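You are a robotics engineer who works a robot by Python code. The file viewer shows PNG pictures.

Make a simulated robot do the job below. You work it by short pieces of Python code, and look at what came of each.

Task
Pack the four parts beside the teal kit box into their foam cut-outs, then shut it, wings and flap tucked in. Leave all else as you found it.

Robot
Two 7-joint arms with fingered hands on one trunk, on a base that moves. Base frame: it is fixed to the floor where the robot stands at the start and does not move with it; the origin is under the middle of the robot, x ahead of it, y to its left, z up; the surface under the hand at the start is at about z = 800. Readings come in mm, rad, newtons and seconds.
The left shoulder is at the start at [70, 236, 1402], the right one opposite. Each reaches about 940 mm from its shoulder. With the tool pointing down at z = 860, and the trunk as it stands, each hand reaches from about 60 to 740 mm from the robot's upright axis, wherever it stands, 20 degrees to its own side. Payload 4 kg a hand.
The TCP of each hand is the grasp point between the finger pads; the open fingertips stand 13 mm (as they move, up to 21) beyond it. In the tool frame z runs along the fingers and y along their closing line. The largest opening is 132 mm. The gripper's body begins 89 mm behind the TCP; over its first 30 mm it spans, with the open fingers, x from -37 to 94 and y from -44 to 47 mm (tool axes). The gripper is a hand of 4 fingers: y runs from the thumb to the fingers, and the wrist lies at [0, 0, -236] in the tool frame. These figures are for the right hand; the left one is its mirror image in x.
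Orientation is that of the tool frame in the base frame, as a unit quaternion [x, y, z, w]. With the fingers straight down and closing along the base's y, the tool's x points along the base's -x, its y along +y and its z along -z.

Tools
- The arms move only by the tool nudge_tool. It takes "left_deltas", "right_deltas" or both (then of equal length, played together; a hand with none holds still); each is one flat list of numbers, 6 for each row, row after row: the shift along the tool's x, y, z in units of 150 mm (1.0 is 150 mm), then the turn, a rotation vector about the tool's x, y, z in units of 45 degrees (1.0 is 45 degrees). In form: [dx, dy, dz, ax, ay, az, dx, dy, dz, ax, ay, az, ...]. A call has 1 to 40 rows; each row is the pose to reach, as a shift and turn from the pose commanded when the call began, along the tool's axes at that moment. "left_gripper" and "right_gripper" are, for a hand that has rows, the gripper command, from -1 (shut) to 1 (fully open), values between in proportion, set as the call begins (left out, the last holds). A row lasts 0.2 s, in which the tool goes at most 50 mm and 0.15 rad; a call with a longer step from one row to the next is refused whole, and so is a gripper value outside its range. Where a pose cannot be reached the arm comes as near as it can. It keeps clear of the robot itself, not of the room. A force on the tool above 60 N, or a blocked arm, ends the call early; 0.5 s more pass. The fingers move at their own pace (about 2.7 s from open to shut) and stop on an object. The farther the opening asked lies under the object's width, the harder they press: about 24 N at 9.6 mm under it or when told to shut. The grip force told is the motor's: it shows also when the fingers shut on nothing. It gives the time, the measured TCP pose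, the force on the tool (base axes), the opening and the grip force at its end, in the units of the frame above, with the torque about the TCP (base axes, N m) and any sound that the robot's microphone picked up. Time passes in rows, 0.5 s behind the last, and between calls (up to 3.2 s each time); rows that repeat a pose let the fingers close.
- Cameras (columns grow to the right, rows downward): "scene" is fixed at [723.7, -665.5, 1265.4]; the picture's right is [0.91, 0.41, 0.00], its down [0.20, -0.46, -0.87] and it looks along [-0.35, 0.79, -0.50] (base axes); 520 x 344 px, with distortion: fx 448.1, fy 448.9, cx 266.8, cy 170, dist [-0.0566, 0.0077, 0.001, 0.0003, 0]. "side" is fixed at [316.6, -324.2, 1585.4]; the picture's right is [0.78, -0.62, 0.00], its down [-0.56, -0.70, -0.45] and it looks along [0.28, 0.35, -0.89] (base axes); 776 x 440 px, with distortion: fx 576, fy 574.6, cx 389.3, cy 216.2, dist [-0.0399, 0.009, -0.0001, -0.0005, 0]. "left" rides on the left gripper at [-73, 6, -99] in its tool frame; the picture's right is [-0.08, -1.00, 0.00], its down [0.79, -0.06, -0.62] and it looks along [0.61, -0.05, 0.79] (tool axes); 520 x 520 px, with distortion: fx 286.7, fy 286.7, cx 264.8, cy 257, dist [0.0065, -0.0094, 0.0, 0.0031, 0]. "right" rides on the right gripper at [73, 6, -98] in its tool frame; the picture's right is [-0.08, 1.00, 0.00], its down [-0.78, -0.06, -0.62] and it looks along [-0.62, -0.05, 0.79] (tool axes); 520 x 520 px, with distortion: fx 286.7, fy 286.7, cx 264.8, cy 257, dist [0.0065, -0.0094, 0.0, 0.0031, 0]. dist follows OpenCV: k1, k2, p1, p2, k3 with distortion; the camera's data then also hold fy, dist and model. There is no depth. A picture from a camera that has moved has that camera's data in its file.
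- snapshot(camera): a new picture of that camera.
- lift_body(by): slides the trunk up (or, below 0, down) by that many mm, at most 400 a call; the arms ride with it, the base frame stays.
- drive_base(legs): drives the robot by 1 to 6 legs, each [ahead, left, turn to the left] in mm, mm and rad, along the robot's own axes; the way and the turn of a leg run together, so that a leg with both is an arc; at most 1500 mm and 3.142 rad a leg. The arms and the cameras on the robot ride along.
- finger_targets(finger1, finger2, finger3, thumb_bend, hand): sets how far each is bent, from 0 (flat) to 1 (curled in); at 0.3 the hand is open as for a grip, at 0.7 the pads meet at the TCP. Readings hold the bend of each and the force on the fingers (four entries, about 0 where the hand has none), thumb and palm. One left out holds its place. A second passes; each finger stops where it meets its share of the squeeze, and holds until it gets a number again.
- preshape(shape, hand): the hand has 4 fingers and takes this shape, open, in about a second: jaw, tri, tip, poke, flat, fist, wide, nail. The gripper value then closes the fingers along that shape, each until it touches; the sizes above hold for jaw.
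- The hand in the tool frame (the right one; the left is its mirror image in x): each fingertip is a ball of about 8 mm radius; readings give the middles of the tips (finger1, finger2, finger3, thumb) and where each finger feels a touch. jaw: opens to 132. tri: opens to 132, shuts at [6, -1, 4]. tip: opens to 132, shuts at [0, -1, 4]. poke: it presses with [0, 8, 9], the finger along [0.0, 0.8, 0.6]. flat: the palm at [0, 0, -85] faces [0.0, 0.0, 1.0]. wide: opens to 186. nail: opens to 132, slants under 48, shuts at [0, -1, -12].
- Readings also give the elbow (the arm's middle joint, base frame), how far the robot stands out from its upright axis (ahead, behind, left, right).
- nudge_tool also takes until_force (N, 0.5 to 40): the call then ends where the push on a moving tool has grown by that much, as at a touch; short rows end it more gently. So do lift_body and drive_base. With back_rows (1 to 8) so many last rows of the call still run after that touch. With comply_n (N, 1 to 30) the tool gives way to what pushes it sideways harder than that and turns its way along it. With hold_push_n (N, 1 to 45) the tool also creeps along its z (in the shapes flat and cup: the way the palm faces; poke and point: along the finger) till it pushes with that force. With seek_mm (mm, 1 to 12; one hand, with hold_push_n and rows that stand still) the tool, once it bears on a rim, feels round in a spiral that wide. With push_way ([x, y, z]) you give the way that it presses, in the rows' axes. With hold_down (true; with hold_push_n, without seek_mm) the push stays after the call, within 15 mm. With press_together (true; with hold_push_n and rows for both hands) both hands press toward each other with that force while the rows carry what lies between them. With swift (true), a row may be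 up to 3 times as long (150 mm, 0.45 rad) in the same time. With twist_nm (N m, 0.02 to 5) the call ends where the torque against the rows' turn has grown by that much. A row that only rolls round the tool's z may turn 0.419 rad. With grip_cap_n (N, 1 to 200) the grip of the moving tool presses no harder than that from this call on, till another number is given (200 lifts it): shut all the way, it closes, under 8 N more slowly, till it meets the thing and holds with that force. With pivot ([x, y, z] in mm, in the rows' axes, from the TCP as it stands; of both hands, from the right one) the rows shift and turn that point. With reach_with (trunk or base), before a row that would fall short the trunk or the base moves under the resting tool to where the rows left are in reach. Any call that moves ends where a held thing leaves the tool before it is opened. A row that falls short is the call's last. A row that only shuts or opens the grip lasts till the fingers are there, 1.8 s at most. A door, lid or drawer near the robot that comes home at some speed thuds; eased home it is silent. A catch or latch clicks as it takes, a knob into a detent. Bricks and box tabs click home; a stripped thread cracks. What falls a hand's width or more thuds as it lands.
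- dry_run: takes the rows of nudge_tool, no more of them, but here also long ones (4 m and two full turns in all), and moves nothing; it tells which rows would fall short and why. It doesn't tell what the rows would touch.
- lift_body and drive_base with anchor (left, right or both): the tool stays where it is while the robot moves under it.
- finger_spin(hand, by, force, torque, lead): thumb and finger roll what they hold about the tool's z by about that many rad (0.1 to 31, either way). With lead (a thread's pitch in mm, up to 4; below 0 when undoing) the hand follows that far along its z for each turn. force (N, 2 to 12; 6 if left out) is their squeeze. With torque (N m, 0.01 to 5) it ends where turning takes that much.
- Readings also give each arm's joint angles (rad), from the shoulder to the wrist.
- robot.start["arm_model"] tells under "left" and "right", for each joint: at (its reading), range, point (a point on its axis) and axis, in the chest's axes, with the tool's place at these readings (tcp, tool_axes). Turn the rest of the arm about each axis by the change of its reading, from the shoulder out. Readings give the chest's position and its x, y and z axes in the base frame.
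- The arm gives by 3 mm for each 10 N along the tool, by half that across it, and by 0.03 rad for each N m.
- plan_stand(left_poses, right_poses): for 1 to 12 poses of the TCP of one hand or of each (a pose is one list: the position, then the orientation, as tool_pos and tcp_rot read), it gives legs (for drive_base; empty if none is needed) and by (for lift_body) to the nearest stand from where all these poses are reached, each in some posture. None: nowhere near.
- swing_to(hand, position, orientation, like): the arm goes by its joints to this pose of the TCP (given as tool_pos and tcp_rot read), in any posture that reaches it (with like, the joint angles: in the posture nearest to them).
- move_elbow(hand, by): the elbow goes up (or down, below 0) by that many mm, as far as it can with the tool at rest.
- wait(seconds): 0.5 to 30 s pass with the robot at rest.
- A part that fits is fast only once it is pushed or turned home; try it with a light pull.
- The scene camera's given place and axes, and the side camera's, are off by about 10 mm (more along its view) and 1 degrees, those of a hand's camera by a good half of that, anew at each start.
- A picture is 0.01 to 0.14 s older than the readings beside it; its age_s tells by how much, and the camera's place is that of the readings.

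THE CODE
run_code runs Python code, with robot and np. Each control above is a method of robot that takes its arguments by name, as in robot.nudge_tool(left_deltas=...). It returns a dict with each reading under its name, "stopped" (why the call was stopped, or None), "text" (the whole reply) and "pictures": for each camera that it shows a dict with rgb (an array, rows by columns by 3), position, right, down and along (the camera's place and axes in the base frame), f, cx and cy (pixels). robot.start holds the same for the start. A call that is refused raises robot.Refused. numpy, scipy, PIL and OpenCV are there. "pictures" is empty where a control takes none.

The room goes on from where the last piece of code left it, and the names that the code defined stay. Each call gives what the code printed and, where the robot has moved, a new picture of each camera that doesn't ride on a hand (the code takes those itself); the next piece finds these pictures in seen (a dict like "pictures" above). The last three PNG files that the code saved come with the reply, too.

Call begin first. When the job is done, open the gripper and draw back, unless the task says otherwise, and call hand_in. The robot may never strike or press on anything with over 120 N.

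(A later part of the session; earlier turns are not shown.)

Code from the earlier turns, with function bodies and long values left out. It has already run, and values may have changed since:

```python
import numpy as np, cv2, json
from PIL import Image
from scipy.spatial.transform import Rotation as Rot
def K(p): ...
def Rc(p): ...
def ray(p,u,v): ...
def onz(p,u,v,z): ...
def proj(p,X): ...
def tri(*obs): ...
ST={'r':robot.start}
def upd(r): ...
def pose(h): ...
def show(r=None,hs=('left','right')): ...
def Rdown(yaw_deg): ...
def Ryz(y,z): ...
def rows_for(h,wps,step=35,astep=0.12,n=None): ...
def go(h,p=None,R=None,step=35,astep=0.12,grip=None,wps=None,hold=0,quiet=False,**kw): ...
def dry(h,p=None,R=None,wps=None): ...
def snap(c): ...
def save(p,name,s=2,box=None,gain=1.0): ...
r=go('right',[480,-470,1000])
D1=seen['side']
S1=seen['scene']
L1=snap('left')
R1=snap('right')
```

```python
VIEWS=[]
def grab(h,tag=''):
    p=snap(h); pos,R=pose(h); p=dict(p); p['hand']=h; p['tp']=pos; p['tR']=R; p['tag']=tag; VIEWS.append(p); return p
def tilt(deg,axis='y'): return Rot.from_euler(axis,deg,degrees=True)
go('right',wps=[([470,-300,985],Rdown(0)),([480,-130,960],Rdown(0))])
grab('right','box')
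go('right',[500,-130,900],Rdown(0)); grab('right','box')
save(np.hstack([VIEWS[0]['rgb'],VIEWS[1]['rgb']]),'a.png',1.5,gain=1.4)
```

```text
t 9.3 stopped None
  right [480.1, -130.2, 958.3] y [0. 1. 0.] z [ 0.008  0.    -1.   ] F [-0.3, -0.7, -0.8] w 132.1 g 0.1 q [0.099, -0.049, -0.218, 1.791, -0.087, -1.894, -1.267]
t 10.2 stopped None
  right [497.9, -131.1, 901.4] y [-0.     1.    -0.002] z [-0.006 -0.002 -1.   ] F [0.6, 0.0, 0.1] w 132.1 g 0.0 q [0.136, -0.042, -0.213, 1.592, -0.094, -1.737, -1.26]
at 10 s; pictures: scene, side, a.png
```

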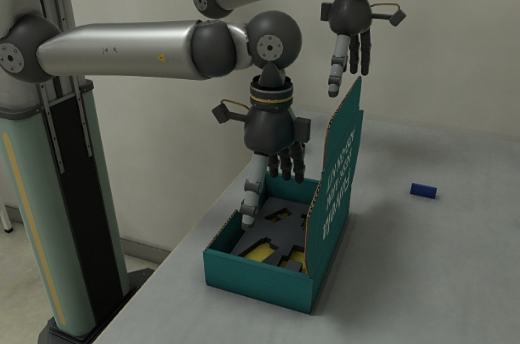

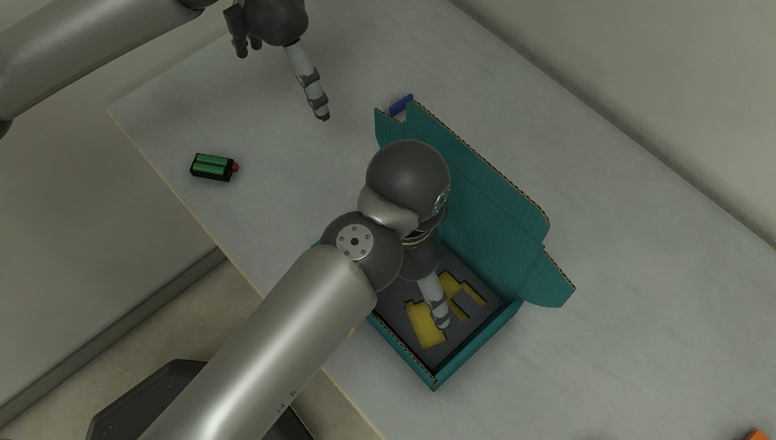

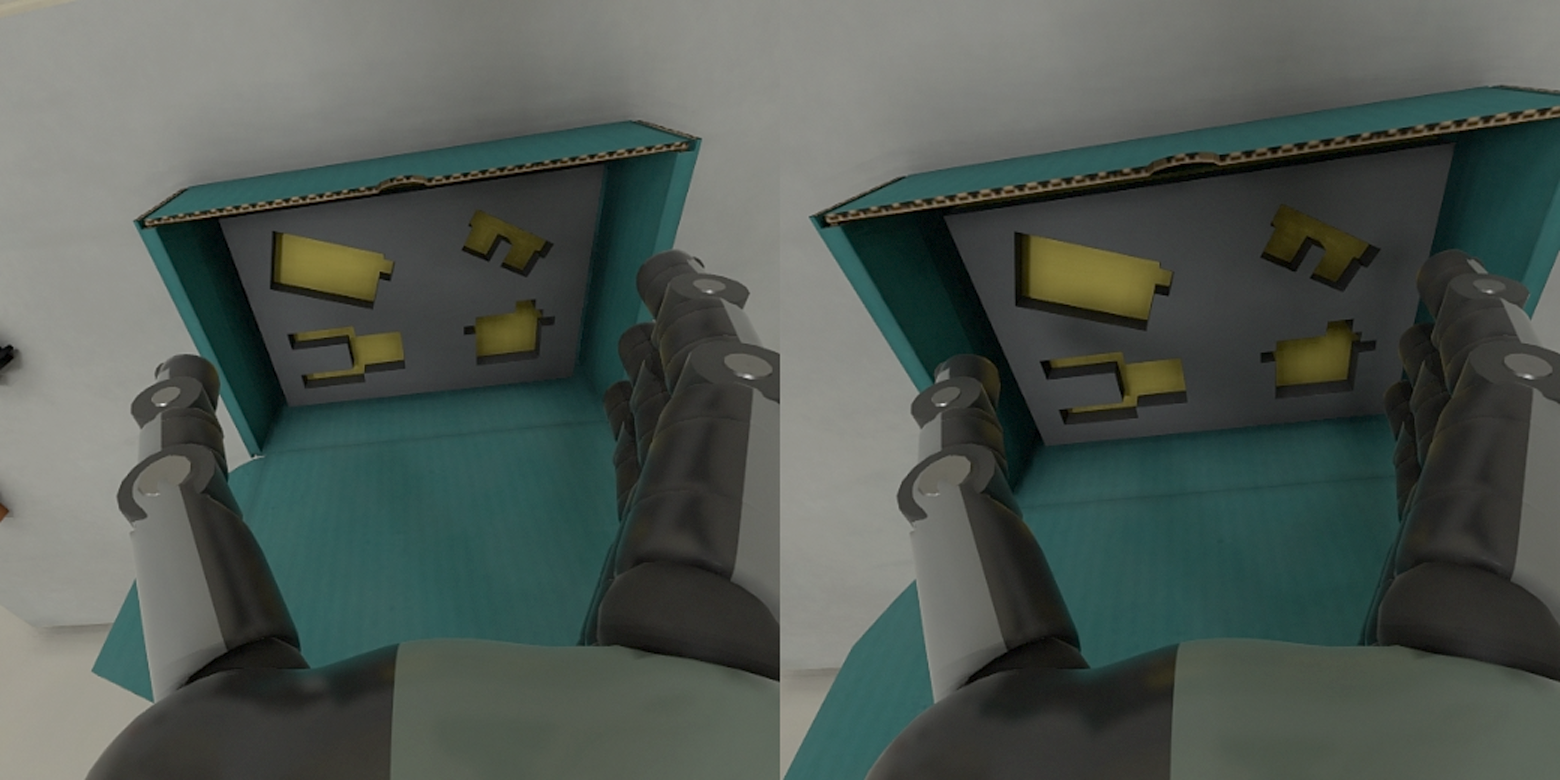

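```python
for p,R in [([490,-120,910],Rdown(35)),([485,-100,915],Rdown(70)),([490,-130,915],tilt(-20)*Rdown(0)),([490,-140,910],Rdown(-35)),([485,-150,915],Rdown(-70)),([490,-130,915],tilt(20,'x')*Rdown(-20)),([490,-130,915],tilt(-20,'x')*Rdown(10))]:
    go('right',p,R); grab('right','box')
ims=[v['rgb'] for v in VIEWS[2:9]]+[VIEWS[0]['rgb']]
save(np.vstack([np.hstack(ims[:4]),np.hstack(ims[4:])]),'a.png',0.75,gain=1.4)
```

```text
t 11.8 stopped None
  right [490.0, -118.0, 907.5] y [-0.576  0.817 -0.002] z [ 0.001 -0.002 -1.   ] F [1.0, -0.1, -0.5] w 132.1 g 0.1 q [0.12, -0.086, -0.154, 1.62, -0.367, -1.763, -1.662]
t 13.3 stopped None
  right [486.2, -100.9, 916.6] y [-0.939  0.343 -0.002] z [ 0.003  0.002 -1.   ] F [0.1, 0.7, 0.4] w 132.1 g 0.1 q [0.131, -0.147, -0.096, 1.614, -0.627, -1.796, -2.063]
t 15.8 stopped None
  right [488.3, -130.2, 913.6] y [0.002 1.    0.002] z [ 0.343  0.002 -0.939] F [-0.5, -0.4, 0.0] w 132.1 g 0.1 q [-0.044, 0.194, -0.426, 1.868, -0.031, -1.428, -1.07]
t 17.4 stopped None
  right [492.3, -138.4, 910.4] y [ 0.574  0.819 -0.008] z [-0.008 -0.004 -1.   ] F [-0.1, 0.6, -0.2] w 132.1 g 0.0 q [0.126, -0.002, -0.283, 1.644, 0.157, -1.772, -0.836]
t 19.0 stopped None
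  right [483.9, -150.3, 916.3] y [0.942 0.336 0.007] z [ 0.005  0.007 -1.   ] F [0.3, 0.1, 1.6] w 132.1 g 0.2 q [0.122, 0.058, -0.365, 1.679, 0.482, -1.787, -0.459]
t 22.1 stopped None
  right [490.0, -130.3, 914.4] y [0.339 0.885 0.319] z [-0.005  0.341 -0.94 ] F [-0.3, 0.3, -0.4] w 132.1 g 0.0 q [0.155, -0.164, -0.068, 1.59, 0.902, -1.82, -2.021]
t 24.1 stopped None
  right [488.3, -130.5, 914.7] y [-0.175  0.923 -0.343] z [ 0.005 -0.347 -0.938] F [0.7, 0.1, 1.3] w 132.1 g 0.1 q [0.426, 0.206, -0.976, 1.484, 0.698, -1.925, -1.6]
at 24 s; pictures: scene, side, a.png
```

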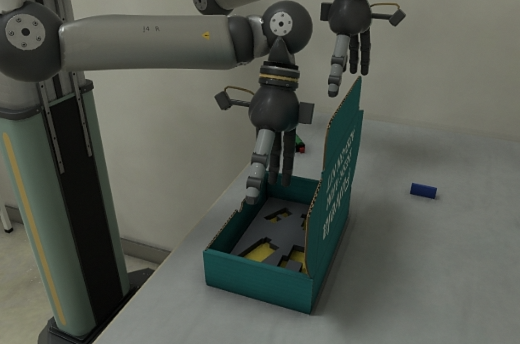

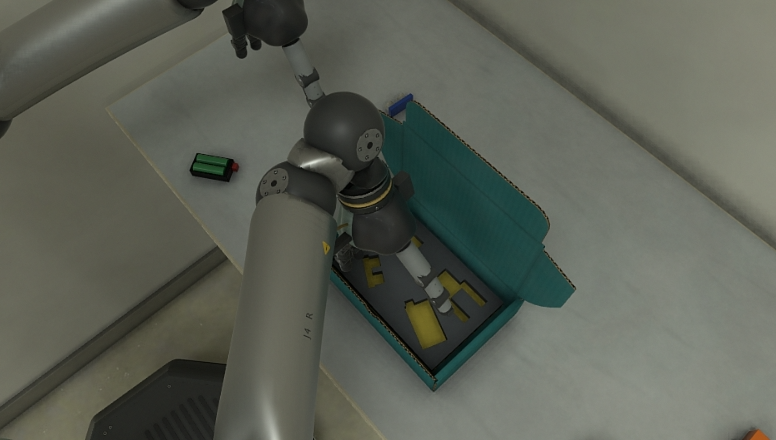

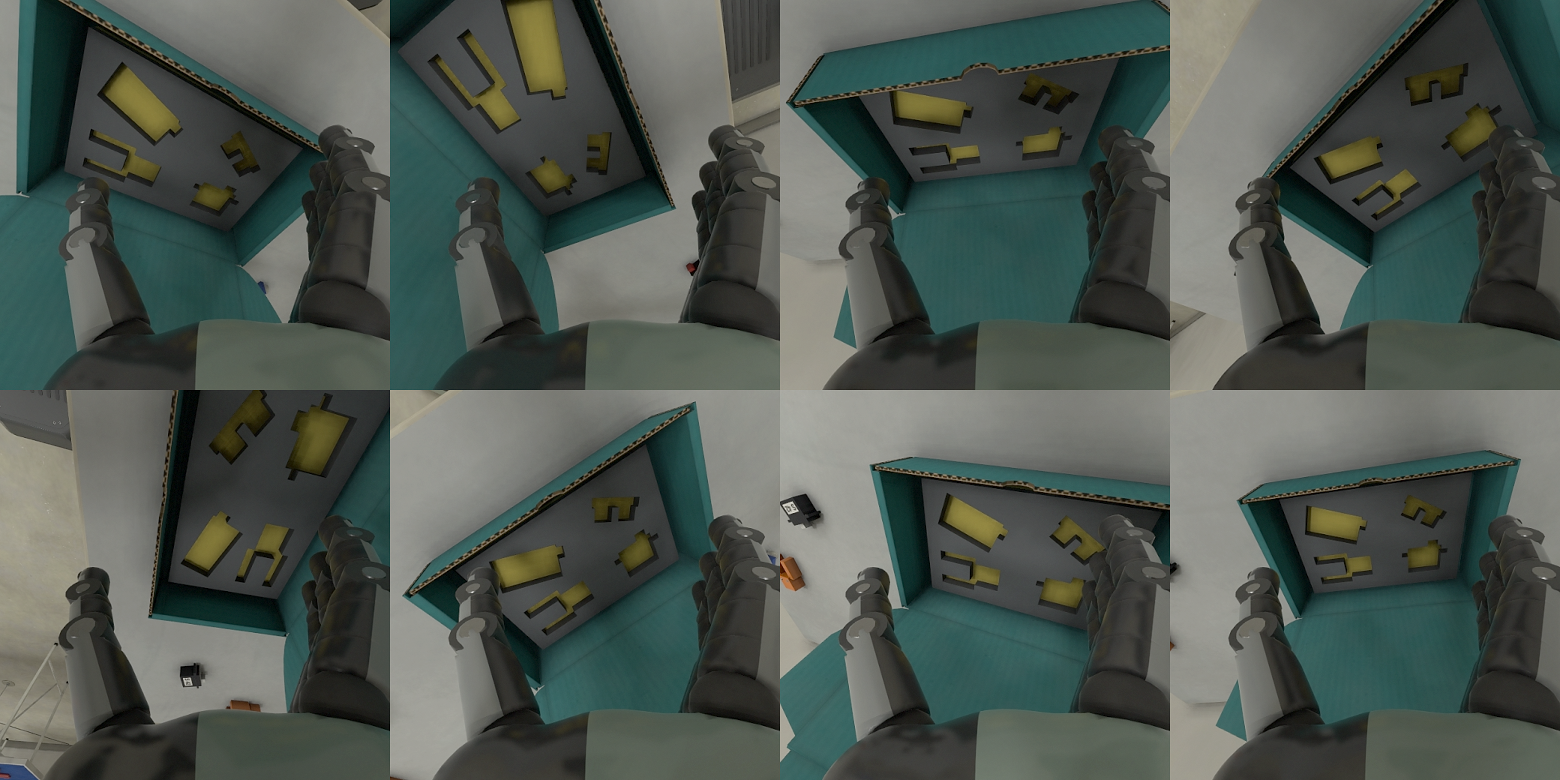

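```python
go('right',wps=[([480,-140,950],Rdown(0)),([480,-350,950],Rdown(0)),([520,-443,900],Rdown(0))]); grab('right','servo')
go('right',[540,-443,880],Rdown(-50)); grab('right','servo')
go('right',[540,-443,880],Rdown(50)); grab('right','servo')
ims=[v['rgb'] for v in VIEWS[-3:]]
save(np.hstack(ims),'a.png',1,gain=1.4)
dry('left',wps=[([520,190,960],Rdown(0)),(None,Rdown(90)),(None,Rdown(180))])
dry('left',wps=[([520,190,960],Rdown(0)),(None,Rdown(-90)),(None,Rdown(-180))])
```

```text
t 27.4 stopped None
  right [521.7, -443.4, 898.6] y [-0.002  1.     0.008] z [-0.004  0.008 -1.   ] F [-0.2, -0.3, -0.2] w 132.1 g 0.0 q [0.318, 0.157, 0.258, 1.306, 0.693, -1.681, -2.557]
t 29.5 stopped None
  right [540.3, -443.1, 880.5] y [0.768 0.641 0.001] z [ 0.005 -0.004 -1.   ] F [0.8, 0.5, 0.4] w 132.1 g 0.0 q [0.483, 0.098, 0.305, 1.059, 1.114, -1.504, -2.124]
t 33.6 stopped None
  right [540.2, -443.2, 880.3] y [-0.767  0.642  0.004] z [-0.004  0.003 -1.   ] F [0.8, -0.9, 0.5] w 132.1 g 0.0 q [0.33, 0.145, 0.422, 1.248, -0.152, -1.607, -2.738]
left hand would fall short: row 13, 14, 15, 16, 17, 18 (row 13: joint 6, 7 at its end (1 is at the shoulder); short by 2.0 mm and 0.105 rad; another posture of the arm reaches the last pose; with reach_with the robot looks for a place from which the rows are in reach)
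left fingertips at the last pose, as now bent (base frame): [[497.0, 117.0, 955.0], [520.0, 117.0, 955.0], [543.0, 117.0, 955.0], [520.0, 267.0, 956.0]]
every row is in reach
left fingertips at the last pose, as now bent (base frame): [[497.0, 117.0, 955.0], [520.0, 117.0, 955.0], [543.0, 117.0, 955.0], [520.0, 267.0, 956.0]]
at 34 s; pictures: scene, side, a.png
```

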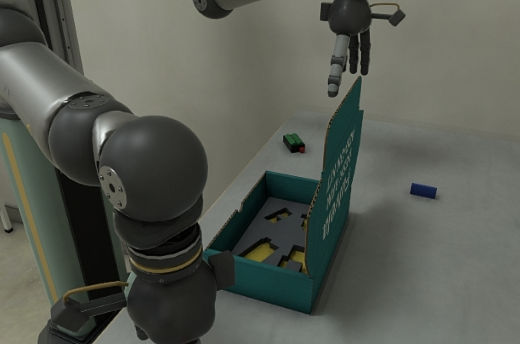

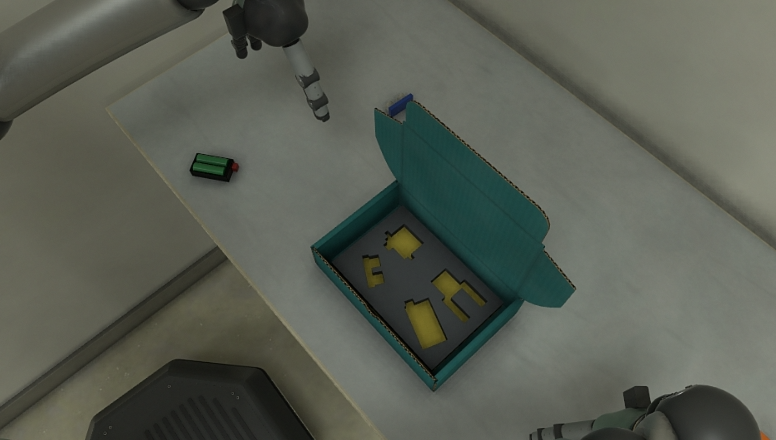

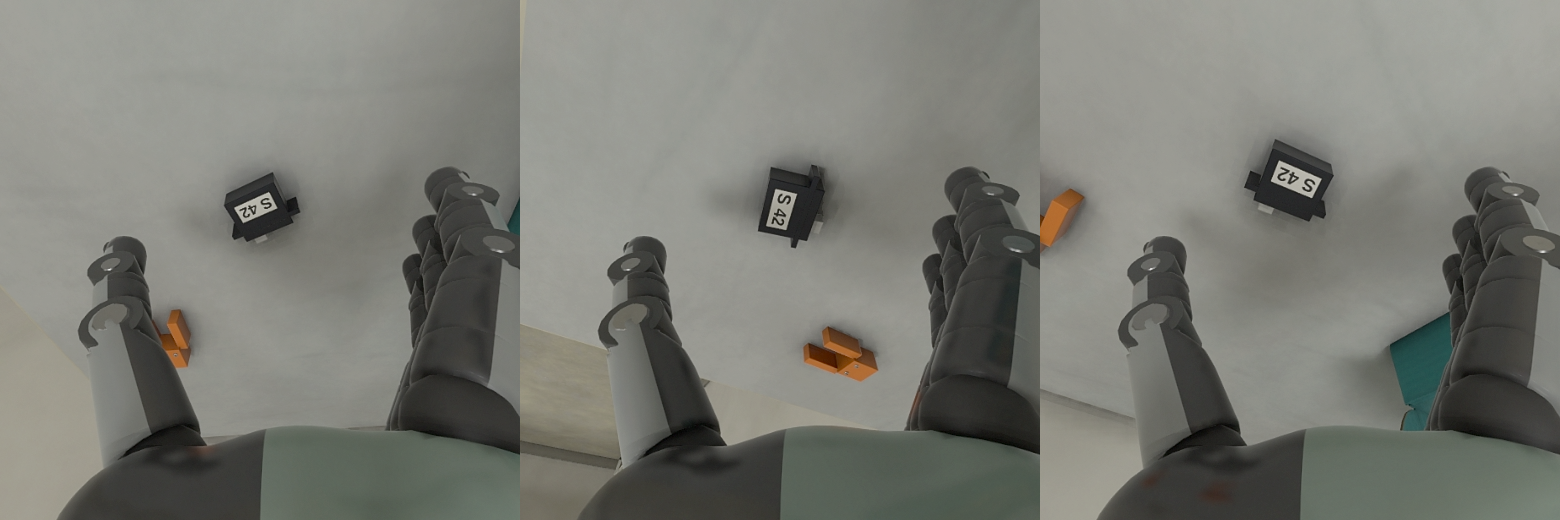

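```python
go('right',[540,-470,930],Rdown(0))
go('left',wps=[([500,200,960],Rdown(0)),(None,Rdown(-90)),([470,180,960],Rdown(-180))]); grab('left','x')
go('left',wps=[([470,0,960],Rdown(-180)),([480,-120,950],Rdown(-180))]); grab('left','box')
go('left',[500,-125,900],Rdown(-180)); grab('left','box')
ims=[v['rgb'] for v in VIEWS[-3:]]
save(np.hstack(ims),'a.png',1,gain=1.4)
```

```text
t 35.6 stopped None
  right [539.0, -470.1, 929.8] y [0.006 1.    0.   ] z [ 0.004 -0.    -1.   ] F [0.2, 0.1, 0.3] w 132.1 g 0.1 q [0.349, 0.182, 0.379, 1.339, 0.202, -1.726, -2.182]
t 42.3 stopped None
  left [469.0, 179.2, 959.8] y [-0.002 -1.    -0.004] z [ 0.     0.004 -1.   ] F [-0.5, 0.7, -0.1] w 131.8 g 0.0 q [0.066, -0.168, 0.079, 1.84, -0.51, -1.932, -1.161]
t 46.1 stopped None
  left [475.8, -58.8, 956.3] y [ 0.002 -1.     0.002] z [ 0.004 -0.002 -1.   ] F [0.0, 0.3, -0.4] w 131.8 g 0.0 q [0.405, -0.134, -0.895, 1.412, 0.878, -1.873, -1.545]
t 46.8 stopped None
  left [476.3, -60.1, 955.8] y [ 0.002 -1.     0.002] z [ 0.004 -0.002 -1.   ] F [-0.1, 0.3, 0.1] w 131.8 g 0.0 q [0.405, -0.138, -0.892, 1.407, 0.876, -1.868, -1.545]
at 47 s; pictures: scene, side, a.png
```

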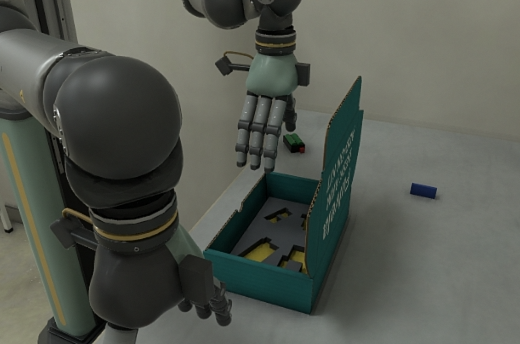

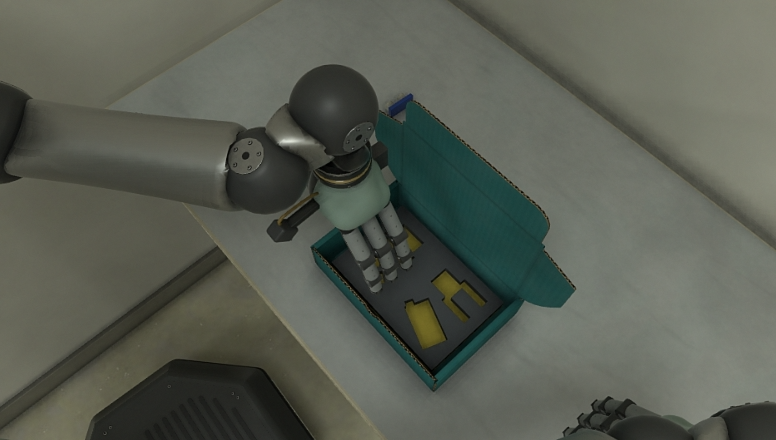

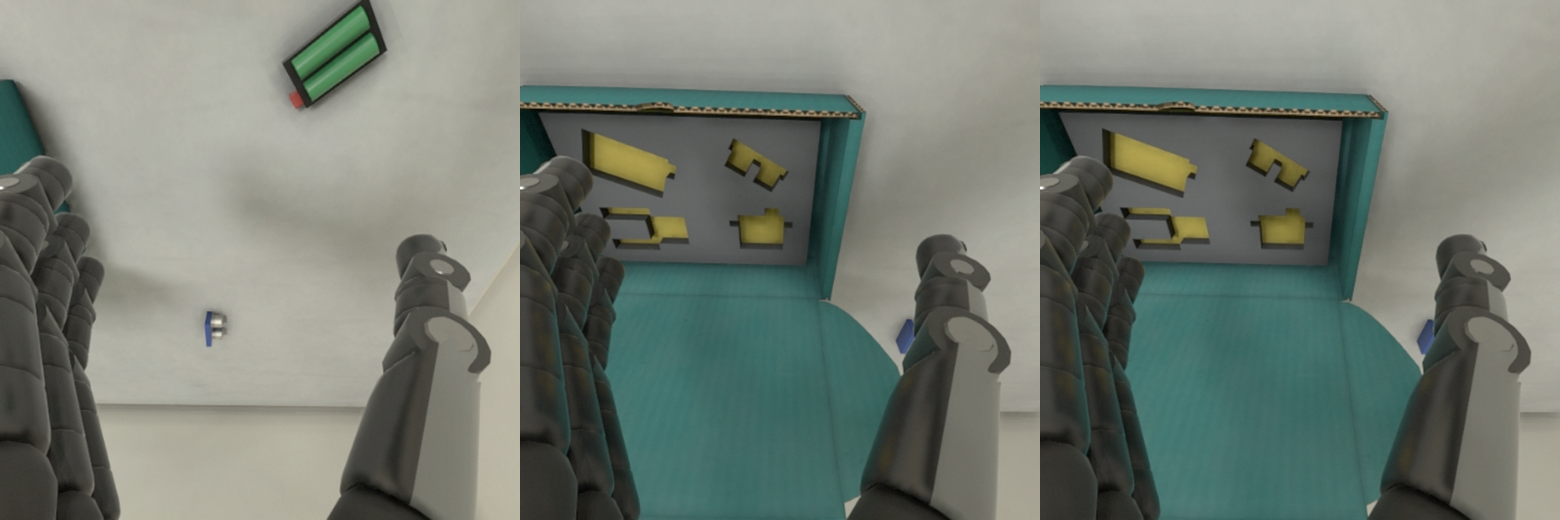

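```python
print(ST['r']['text'])
dry('left',[500,-125,900],Rdown(-180))
dry('left',[500,-60,900],Rdown(-180))
```

```text
clock: 46.8
left_tool_pos: [476.3, -60.1, 955.8]
left_tcp_rot: [1.0, 0.001, 0.002, 0.001]
left_force: [-0.1, 0.3, 0.1]
left_ft_torque: [0.0, -0.01, 0.0]
left_width: 131.8
left_grip_force: 0.0
left_shape: jaw
left_bend: [0.3, 0.3, 0.3, 0.3]
left_finger forces: [0.0, 0.0, 0.1, 0.0, 0.0, 0.0]
left_fingertips: [[-22.5, 73.9, 4.6], [0.4, 73.6, 4.9], [23.9, 73.8, 4.4], [-0.9, -75.7, 3.5]]
left_joint angles: [0.405, -0.138, -0.892, 1.407, 0.876, -1.868, -1.545]
left_elbow: [222.6, 163.5, 1145.8]
left hand out of reach, approached as far as the arm can: row 1 (row 1: the arm would meet the robot's body; short by 28.0 mm and 0.0 rad)
right_tool_pos: [539.4, -469.6, 929.0]
right_tcp_rot: [0.002, 1.0, -0.001, 0.002]
right_force: [0.6, 0.2, -0.6]
right_ft_torque: [-0.01, 0.02, 0.01]
right_width: 132.1
right_grip_force: 0.1
right_shape: jaw
right_bend: [0.3, 0.3, 0.3, 0.3]
right_finger forces: [0.0, 0.1, 0.1, 0.0, 0.0, 0.0]
right_fingertips: [[22.3, 74.3, 4.6], [0.1, 73.6, 4.7], [-23.4, 74.6, 5.5], [0.7, -74.6, 4.1]]
right_joint angles: [0.349, 0.182, 0.379, 1.337, 0.202, -1.724, -2.183]
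right_elbow: [211.9, -310.0, 1141.1]
left joints allow a turn about the tool's z of: [0.0, -4.887]
trunk travel left (down, up): [-931.0, 9.0]
robot x, y, heading: [-0.9, 1.2, -0.001]
stands out: [592.0, 288.0, 298.0, 557.0]
chest position: [4.5, -2.6, 1451.6]
chest axes: [[1.0, 0.0, -0.003], [0.0, 1.0, 0.0014], [0.003, -0.0014, 1.0]]
left hand would fall short: row 1, 2 (row 1: the arm would meet the robot's body; short by 44.0 mm and 0.0 rad; another posture of the arm reaches the last pose; with reach_with the robot looks for a place from which the rows are in reach)
left fingertips at the last pose, as now bent (base frame): [[477.0, -200.0, 895.0], [500.0, -200.0, 895.0], [523.0, -200.0, 895.0], [500.0, -50.0, 896.0]]
left hand would fall short: row 1, 2 (row 1: the arm would meet the robot's body; short by 29.0 mm and 0.0 rad; another posture of the arm reaches the last pose; with reach_with the robot looks for a place from which the rows are in reach)
left fingertips at the last pose, as now bent (base frame): [[477.0, -135.0, 895.0], [500.0, -135.0, 895.0], [523.0, -135.0, 895.0], [500.0, 15.0, 896.0]]
at 47 s; pictures: scene, side
```

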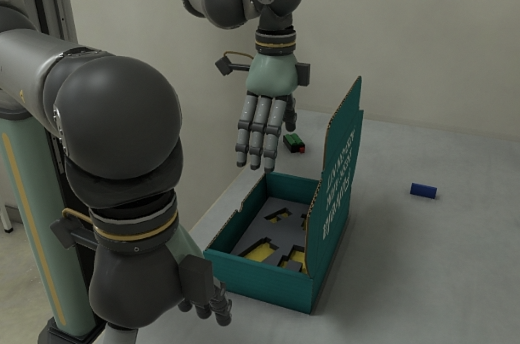

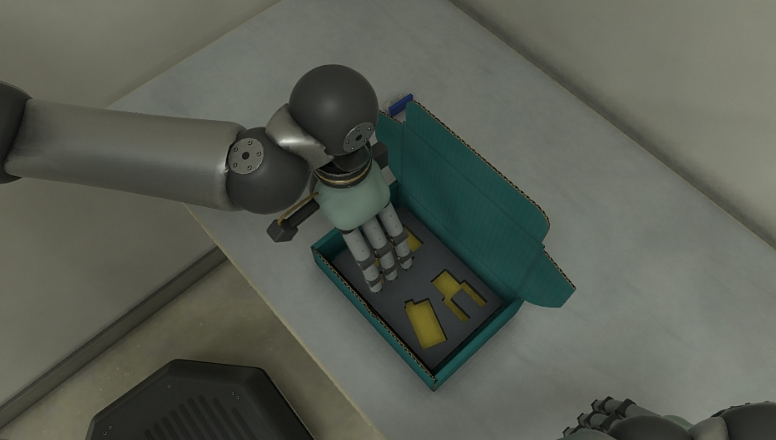

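```python
from scipy.optimize import least_squares
AM=robot.start['arm_model']
def chest():
    r=ST['r']; return np.array(r['chest position'],float),np.array(r['chest axes'],float).T
def fk(h,q,allp=False):
    m=AM[h];R=np.eye(3);t=np.zeros(3);pts=[]
    for i in range(7):
        a=np.array(m['axis'][i]);a=a/np.linalg.norm(a);p=np.array(m['point'][i])
        pts.append(R@p+t)
        Ri=Rot.from_rotvec(a*(q[i]-m['at'][i])).as_matrix()
        t=t+R@(p-Ri@p);R=R@Ri
    c,C=chest()
    P=C@(R@np.array(m['tcp'])+t)+c; Q=C@R@np.array(m['tool_axes']).T
    if allp: return P,Q,[C@x+c for x in pts]
    return P,Q
for h in('left','right'):
    P,Q,pts=fk(h,ST['r'][h+'_joint angles'],True); print(P,pose(h)[0],(Rot.from_matrix(Q).inv()*pose(h)[1]).as_rotvec(),pts[3])
def ik(h,p,R,q0=None,q2=None,w2=30):
    m=AM[h];lo=np.array(m['range'])[:,0]+.03;hi=np.array(m['range'])[:,1]-.03
    q0=np.clip(np.array(ST['r'][h+'_joint angles'] if q0 is None else q0,float),lo+1e-3,hi-1e-3)
    def f(q):
        P,Q=fk(h,q);e=[*(P-p),*(300*(R.inv()*Rot.from_matrix(Q)).as_rotvec())]
        e+= [w2*(q[1]-q2)] if q2 is not None else list(0.3*(q-q0))
        return e
    s=least_squares(f,q0,bounds=(lo,hi));return s.x,np.linalg.norm(s.fun[:6])
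for q2 in (0,0.2,0.4,0.6,0.8):
    q,e=ik('left',np.array([500,-125,900.]),Rdown(180),q2=q2,w2=5);print(q,e,fk('left',q,True)[2][3])
_go=go
def go(h,*a,**k):
    r=_go(h,*a,**k)
    for l in r['text'].split('\n'):
        if any(w in l for w in('reach','sound','heard','click','thud','left the','stop')): print('  !!',l)
    return r
r=upd(robot.move_elbow(hand='left',by=60)); show(); print(r['left_elbow'])
```

```text
[473.839 -59.812 957.46 ] [476.3 -60.1 955.8] [-0.    -0.001 -0.002] [ 222.763  162.104 1146.649]
[ 536.039 -470.535  931.311] [ 539.4 -469.6  929. ] [-0.001  0.002 -0.001] [ 213.866 -311.207 1142.554]
[ 0.874 -0.283 -1.014  0.629 -1.273 -0.95   0.553] 0.039392350899772485 [ 331.105  111.304 1255.433]
[ 0.874 -0.283 -1.015  0.629 -1.273 -0.948  0.554] 0.06723477359768404 [ 331.178  111.335 1255.511]
[ 0.875 -0.283 -1.016  0.629 -1.274 -0.947  0.555] 0.09513485090527479 [ 331.25   111.366 1255.587]
[ 0.875 -0.283 -1.018  0.63  -1.274 -0.946  0.556] 0.12309267625831108 [ 331.321  111.397 1255.661]
[ 0.876 -0.283 -1.019  0.63  -1.274 -0.945  0.557] 0.151080292813622 [ 331.389  111.429 1255.733]
t 47.9 stopped None
  left [476.8, -60.4, 955.4] y [ 0.002 -1.     0.002] z [ 0.006 -0.002 -1.   ] F [-0.4, -0.5, 0.7] w 131.8 g 0.0 q [0.567, -0.141, -1.114, 1.239, 1.459, -2.012, -1.95]
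  right [539.7, -469.9, 928.7] y [ 0.004  1.    -0.002] z [ 0.004 -0.002 -1.   ] F [0.4, 0.1, -0.1] w 132.1 g 0.0 q [0.349, 0.182, 0.379, 1.337, 0.202, -1.724, -2.183]
[263.5, 158.3, 1173.0]
at 48 s; pictures: scene, side
```

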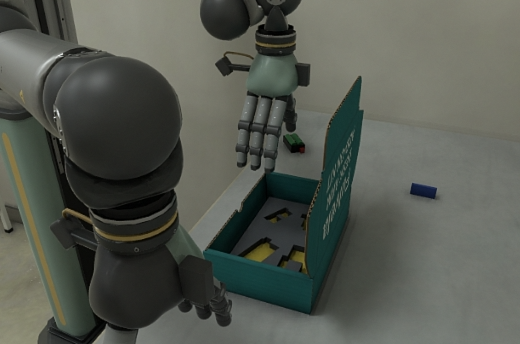

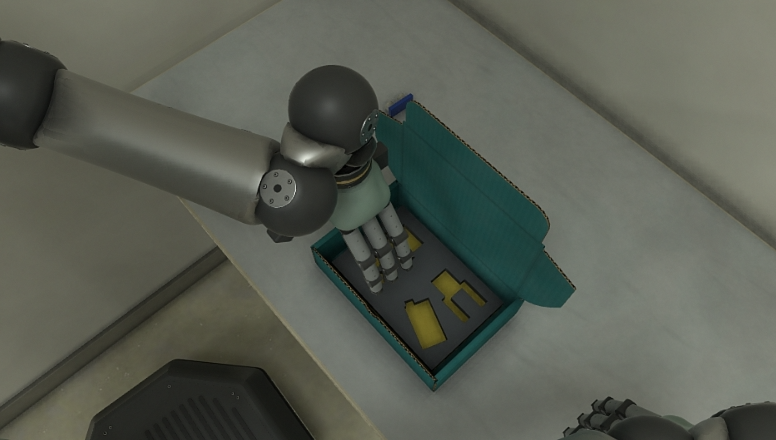

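```python
go('left',[470,10,955],Rdown(180))
r=upd(robot.move_elbow(hand='left',by=-30))
r=upd(robot.drive_base(legs=[[0,-150,0]])); show(); print(r['robot x, y, heading'])
for v in VIEWS: v['stand']=0
STAND=1
_grab=grab
def grab(h,tag=''):
    p=_grab(h,tag); p['stand']=STAND; return p
n0=len(VIEWS)
for p,R in [([500,-125,900],Rdown(180)),([490,-120,910],Rdown(215)),([485,-100,915],Rdown(250)),([490,-130,915],tilt(-20)*Rdown(180)),([490,-140,910],Rdown(145)),([485,-150,915],Rdown(110)),([490,-130,915],tilt(-20,'x')*Rdown(200)),([490,-110,915],tilt(15,'x')*Rdown(170))]:
    go('left',p,R); grab('left','box')
ims=[v['rgb'] for v in VIEWS[n0:]]
save(np.vstack([np.hstack(ims[:4]),np.hstack(ims[4:])]),'a.png',0.75,gain=1.4)
```

```text
t 48.9 stopped None
  left [468.3, 9.4, 955.5] y [ 0.002 -1.     0.002] z [ 0.004 -0.002 -1.   ] F [-0.4, 0.5, -0.9] w 131.8 g 0.0 q [0.459, 0.058, -1.021, 1.524, 1.236, -2.011, -1.808]
t 52.3 stopped None
  left [469.5, -143.9, 955.1] y [ 0.002 -1.     0.004] z [-0.004 -0.004 -1.   ] F [-0.8, -0.9, 0.4] w 131.8 g 0.2 q [0.246, -0.033, -0.67, 1.639, 0.44, -1.88, -1.33]
  right [538.9, -623.0, 930.2] y [ 0.004  1.    -0.002] z [ 0.004 -0.002 -1.   ] F [-0.9, -0.5, -0.6] w 132.1 g 0.1 q [0.351, 0.182, 0.379, 1.335, 0.201, -1.723, -2.183]
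[-0.8, -153.8, 0.001]
t 53.1 stopped None
  left [497.9, -123.6, 900.4] y [-0.    -1.    -0.006] z [-0.004  0.006 -1.   ] F [0.0, -0.1, -0.1] w 131.9 g 0.1 q [0.244, -0.086, -0.55, 1.445, 0.4, -1.71, -1.414]
t 54.7 stopped None
  left [491.3, -121.2, 908.2] y [ 0.574 -0.819  0.009] z [ 0.006 -0.006 -1.   ] F [-0.8, 0.1, 0.2] w 131.9 g 0.0 q [0.253, -0.058, -0.628, 1.478, 0.658, -1.74, -0.984]
t 56.3 stopped None
  left [484.5, -101.0, 916.5] y [ 0.939 -0.344 -0.01 ] z [-0.009  0.003 -1.   ] F [-0.7, 0.2, -0.5] w 131.9 g 0.1 q [0.305, 0.007, -0.733, 1.482, 0.981, -1.824, -0.611]
t 58.9 stopped None
  left [491.0, -127.8, 915.5] y [-0.004 -1.     0.001] z [ 0.352 -0.003 -0.936] F [-1.1, -0.1, -0.6] w 131.9 g 0.0 q [0.157, 0.147, -0.841, 1.716, 0.471, -1.454, -1.194]
t 60.7 stopped None
  left [488.4, -139.5, 910.0] y [-0.569 -0.822 -0.001] z [-0.003  0.003 -1.   ] F [0.6, 0.0, -0.3] w 131.9 g 0.1 q [0.216, -0.11, -0.492, 1.487, 0.045, -1.731, -1.719]
t 62.3 stopped None
  left [486.5, -151.2, 914.1] y [-0.942 -0.334  0.003] z [-0.002 -0.003 -1.   ] F [-0.8, -0.1, 0.6] w 131.9 g 0.0 q [0.213, -0.147, -0.424, 1.48, -0.25, -1.738, -2.108]
t 64.2 stopped None
  left [488.9, -144.3, 914.7] y [-0.737 -0.669  0.096] z [-0.051 -0.086 -0.995] F [0.5, 1.1, -0.5] w 131.9 g 0.2 q [0.248, -0.14, -0.539, 1.449, 0.62, -1.765, -2.459]
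  !! left hand out of reach, approached as far as the arm can: row 4 (row 4: the arm would meet the robot's body; short by 1.0 mm and 0.052 rad)
t 65.9 stopped None
  left [489.8, -110.7, 916.0] y [-0.171 -0.95  -0.261] z [ 0.001  0.265 -0.964] F [0.2, 0.3, 1.0] w 131.9 g 0.1 q [0.48, 0.024, -1.038, 1.332, 0.871, -1.915, -1.679]
at 66 s; pictures: scene, side, a.png
```

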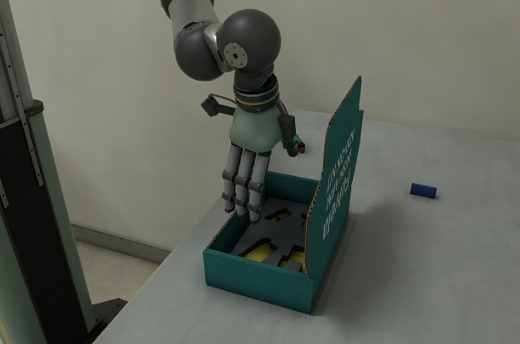

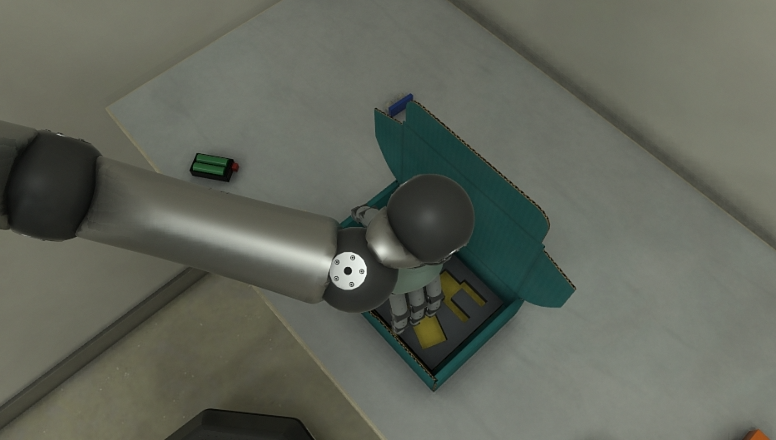

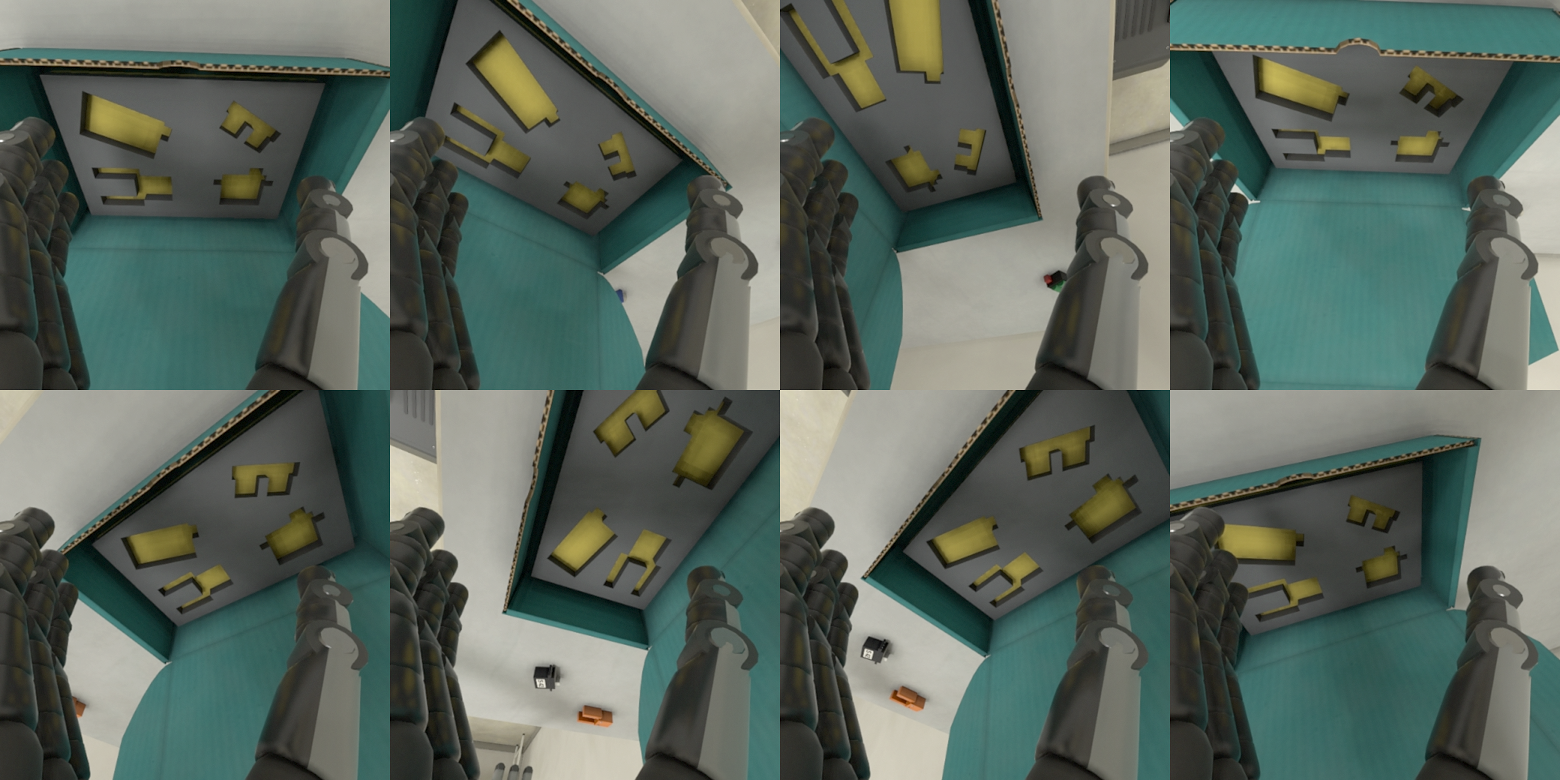

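```python
go('left',[470,0,950],Rdown(180),quiet=True)
CAL={'left':np.zeros(6),'right':np.zeros(6),'side':np.zeros(6),'scene':np.zeros(6)}
def cal(p,c=None,extra=None):
    c=CAL[p['hand']] if c is None else c
    R=Rc(p).T # cam->base
    Rn=R@Rot.from_rotvec(c[3:]).as_matrix(); pos=np.array(p['position'])+R@c[:3]
    if extra is not None:
        pos=pos+extra[:3]; Rn=Rot.from_rotvec(extra[3:]).as_matrix()@Rn
    q=dict(p);q['position']=pos;q['right'],q['down'],q['along']=Rn[:,0],Rn[:,1],Rn[:,2];return q
def fproj(p,X):
    Xc=(X-p['position'])@np.array([p['right'],p['down'],p['along']]).T
    x=Xc[...,0]/Xc[...,2];y=Xc[...,1]/Xc[...,2];r2=x*x+y*y;k1,k2,p1,p2,k3=p['dist']
    d=1+k1*r2+k2*r2*r2+k3*r2**3
    return np.stack([p['f']*(x*d+2*p1*x*y+p2*(r2+2*x*x))+p['cx'],p.get('fy',p['f'])*(y*d+p1*(r2+2*y*y)+2*p2*x*y)+p['cy']],-1)
def ortho(p,x0,x1,y0,y1,z,s=5,gain=1.5,grid=0):
    # picture: columns = y increasing, rows = x increasing
    xs=x0+np.arange(int((x1-x0)*s))/s; ys=y0+np.arange(int((y1-y0)*s))/s
    X=np.stack(np.broadcast_arrays(xs[:,None],ys[None,:],float(z)),-1)
    uv=fproj(p,X).astype(np.float32)
    im=cv2.remap(p['rgb'],uv[...,0],uv[...,1],cv2.INTER_CUBIC)
    im=np.clip(255*(im/255.)**(1/gain),0,255).astype(np.uint8)
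    if grid:
        for x in np.arange(np.ceil(x0/grid)*grid,x1,grid):
            cv2.line(im,(0,int((x-x0)*s)),(8,int((x-x0)*s)),(255,0,0),1);cv2.putText(im,str(int(x)),(10,int((x-x0)*s)+4),0,0.4,(255,0,0),1)
        for y in np.arange(np.ceil(y0/grid)*grid,y1,grid):
            cv2.line(im,(int((y-y0)*s),0),(int((y-y0)*s),8),(255,0,0),1);cv2.putText(im,str(int(y)),(int((y-y0)*s)-12,20),0,0.4,(255,0,0),1)
    return im
BV=[v for v in VIEWS if v['tag']=='box']
print(len(BV))
print(tri((BV[0],272/1.5,232/1.5),(BV[1],(1015-780)/1.5,233/1.5),(BV[2],125/.75,63/.75),(BV[6],181/.75,(566-390)/.75)))
Image.fromarray(ortho(BV[1],440,610,-260,0,816,6,grid=20)).save('a.png')
```

```text
19
(array([ 473.8, -190.4,  842.1]), [1.6, 1.2, 4.0, 4.1])
at 67 s; pictures: scene, side, a.png
```

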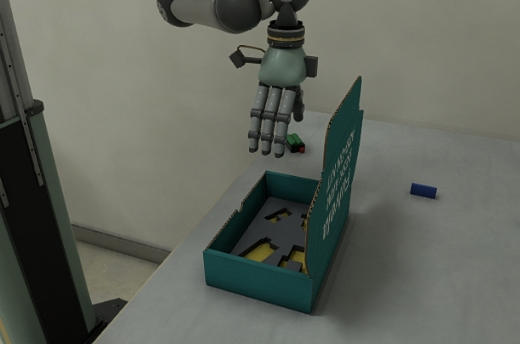

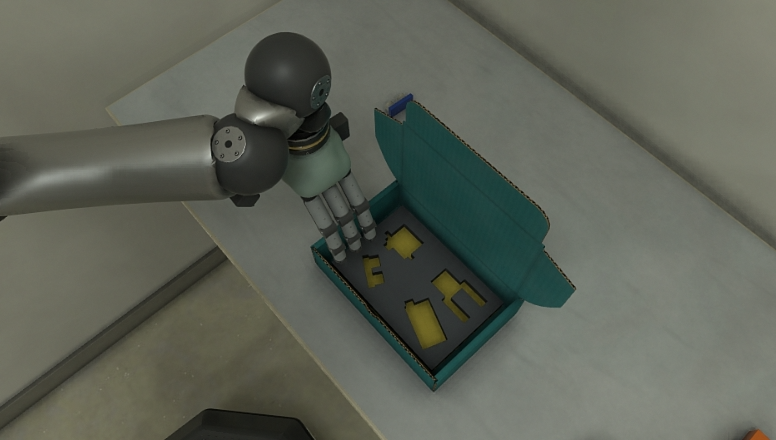

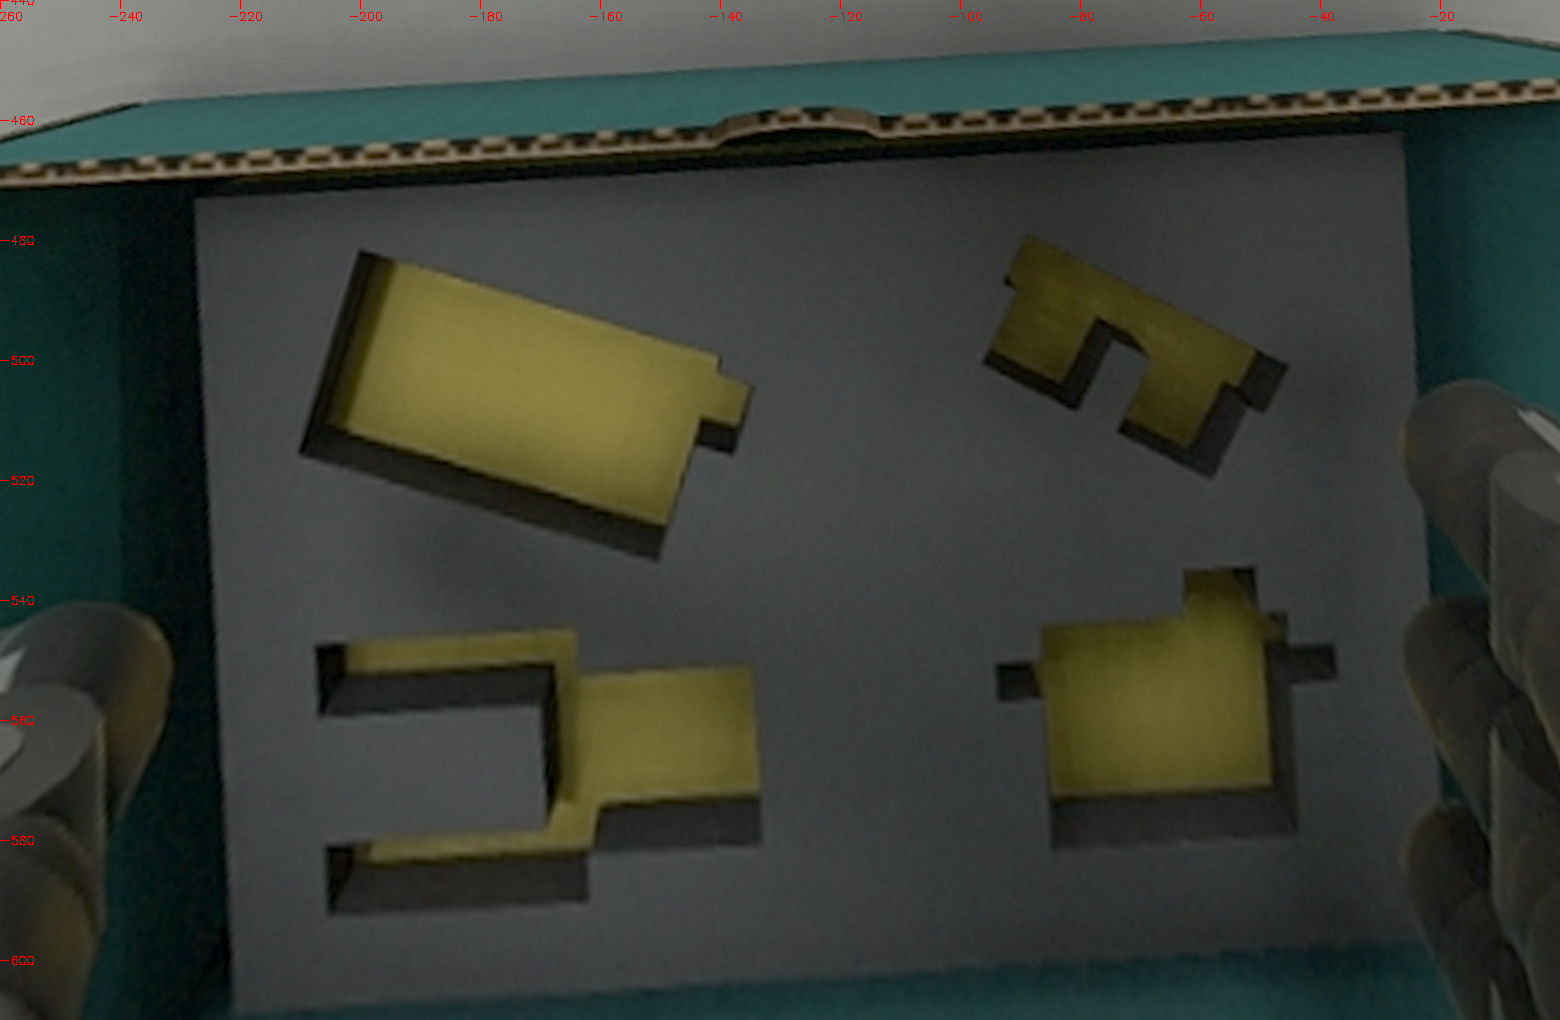

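```python
def PX(l): return np.array([[440+r/6,-260+c/6] for c,r in l])
POLY0={'batt':PX([(360,249),(720,356),(716,372),(754,384),(736,456),(695,444),(659,562),(299,455)]),
'sens':PX([(1028,234),(1289,364),(1266,414),(1248,407),(1213,479),(1118,431),(1152,360),(1113,341),(1078,410),(983,362),(1017,291),(1004,284)]),
'fork':PX([(315,645),(576,630),(579,676),(753,666),(762,846),(586,854),(588,902),(328,915),(325,845),(548,831),(541,704),(318,717)]),
'servo':PX([(1042,627),(1185,618),(1184,570),(1256,566),(1258,613),(1286,611),(1288,645),(1335,644),(1337,679),(1291,682),(1299,834),(1051,850),(1044,698),(997,702),(996,663),(1043,661)])}
from scipy.ndimage import map_coordinates
def samp(im,uv):
    return np.stack([map_coordinates(im[...,c],[uv[...,1],uv[...,0]],order=1,mode='nearest') for c in range(3)],-1)
names=list(POLY0); V0=np.vstack([POLY0[n] for n in names]); off=np.cumsum([0]+[len(POLY0[n]) for n in names])
E=[]
for k,n in enumerate(names):
    P=POLY0[n];A=0.5*np.sum(P[:,0]*np.roll(P[:,1],-1)-P[:,1]*np.roll(P[:,0],-1));sg=np.sign(A)
    for i in range(len(P)):
        j=(i+1)%len(P);L=np.linalg.norm(P[j]-P[i]);m=max(1,int((L-3)/2.5))
        for t in (np.linspace(2/L,1-2/L,m) if m>1 else [0.5]): E.append((off[k]+i,off[k]+j,t,sg,k))
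E=np.array(E);Ei=E[:,0].astype(int);Ej=E[:,1].astype(int);Et=E[:,2:3];Es=E[:,3:4];Ek=E[:,4].astype(int)
def epts(V,z):
    P=V[Ei]*(1-Et)+V[Ej]*Et;d=V[Ej]-V[Ei];d=d/np.linalg.norm(d,axis=1,keepdims=True);N=np.c_[d[:,1],-d[:,0]]*Es
    return np.c_[P,np.full(len(P),z)],np.c_[N,np.zeros(len(P))],np.c_[d,np.zeros(len(P))]
def isfoam(c):
    m=c.mean(-1);return (np.abs(c-m[...,None]).max(-1)<0.13*m+2)
def score(p,P,N):
    im=p.setdefault('fl',p['rgb'].astype(np.float32))
    a=samp(im,fproj(p,P+1.3*N));b=samp(im,fproj(p,P-1.3*N))
    d=(a[...,2]-b[...,2])/(a[...,2]+3)
    return np.mean(np.clip(d,0,0.3)*isfoam(a),-1)
COARSE=[]
for v in BV:
    v['fl']=v['rgb'].astype(np.float32);p=cal(v);best=(-1,)
    o=BV[1]['position']
    for z in (810,816,822,828):
        V=o[:2]+(V0-o[:2])*(o[2]-z)/(o[2]-816)
        P,N,_=epts(V,z);P=P[::2];N=N[::2]
        g=np.array([[dx,dy,0] for dx in np.arange(-16,16.1,1.) for dy in np.arange(-16,16.1,1.)])
        s=score(p,P[None]+g[:,None],N[None]);i=s.argmax()
        if s[i]>best[0]:best=(s[i],z,g[i],V)
    COARSE.append(best);print(v['hand'],round(best[0],3),best[1],best[2])
```

```text
right 0.271 822 [-1.  0.  0.]
right 0.285 828 [0. 0. 0.]
right 0.297 828 [-4.  1.  0.]
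right 0.287 822 [-8.  3.  0.]
right 0.269 828 [0. 1. 0.]
right 0.273 822 [ 0. -2.  0.]
right 0.28 822 [-3. -6.  0.]
right 0.288 822 [2. 2. 0.]
right 0.273 828 [-5.  0.  0.]
left 0.149 810 [ -4. -13.   0.]
left 0.142 810 [ -3. -13.   0.]
left 0.133 828 [-1. -8.  0.]
left 0.139 822 [ 4. -8.  0.]
left 0.142 822 [ 8. -4.  0.]
left 0.114 828 [-3. -7.  0.]
left 0.147 822 [-8. -4.  0.]
left 0.149 828 [-8.  1.  0.]
left 0.145 828 [-6. -1.  0.]
left 0.155 828 [-7. -8.  0.]
at 67 s; pictures: none, as the robot has not moved
```

```python
print(BV[1]['rgb'][190:200,295:305].mean((0,1)),BV[11]['rgb'][180:190,255:265].mean((0,1)))
def isfoam(c):
    m=c.mean(-1);return (np.abs(c-m[...,None]).max(-1)<0.2*m+2)
COARSE=[]
for v in BV:
    p=cal(v);best=(-1,)
    o=BV[1]['position']
    for z in (820,826,832,838):
        V=o[:2]+(V0-o[:2])*(o[2]-z)/(o[2]-816)
        P,N,_=epts(V,z);P=P[::2];N=N[::2]
        g=np.array([[dx,dy,0] for dx in np.arange(-22,22.1,1.) for dy in np.arange(-22,22.1,1.)])
        s=score(p,P[None]+g[:,None],N[None]);i=s.argmax()
        if s[i]>best[0]:best=(s[i],z,g[i],V)
    COARSE.append(best);print(v['hand'],round(best[0],3),best[1],best[2])
def overlay(p,polys,z,s=2,gain=1.5,col=(255,0,0)):
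    im=cv2.resize(p['rgb'],None,fx=s,fy=s,interpolation=cv2.INTER_CUBIC);im=np.clip(255*(im/255.)**(1/gain),0,255).astype(np.uint8)
    for P in polys:
        X=np.c_[P,np.full(len(P),z)] if P.shape[1]==2 else P
        uv=(fproj(p,X)+0.5)*s-0.5
        cv2.polylines(im,[np.round(uv*16).astype(np.int32)],True,col,1,cv2.LINE_AA,4)
    return im
def split(V): return [V[off[k]:off[k+1]] for k in range(4)]
ims=[overlay(cal(BV[i]),split(COARSE[i][3]+COARSE[i][2][:2]),COARSE[i][1],1) for i in (2,6,9,11,13,16)]
Image.fromarray(np.vstack([np.hstack(ims[:3]),np.hstack(ims[3:])])).save('a.png')
```

```text
[33.9  35.4  35.06] [63.68 65.54 63.38]
right 0.271 820 [-1.  0.  0.]
right 0.288 838 [0. 0. 0.]
right 0.298 826 [-4.  2.  0.]
right 0.287 826 [-7.  2.  0.]
right 0.275 838 [-3.  1.  0.]
right 0.277 832 [1. 0. 0.]
right 0.289 832 [ 0. -3.  0.]
right 0.289 820 [2. 2. 0.]
right 0.28 838 [-4.  1.  0.]
left 0.146 820 [ -3. -10.   0.]
left 0.141 820 [-3. -9.  0.]
left 0.145 838 [ 0. -6.  0.]
left 0.142 838 [ 6. -8.  0.]
left 0.149 820 [ 8. -2.  0.]
left 0.135 838 [-4. -7.  0.]
left 0.148 832 [-7. -2.  0.]
left 0.155 832 [-7.  2.  0.]
left 0.158 832 [-6.  0.  0.]
left 0.155 826 [-7. -8.  0.]
at 67 s; pictures: a.png
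```

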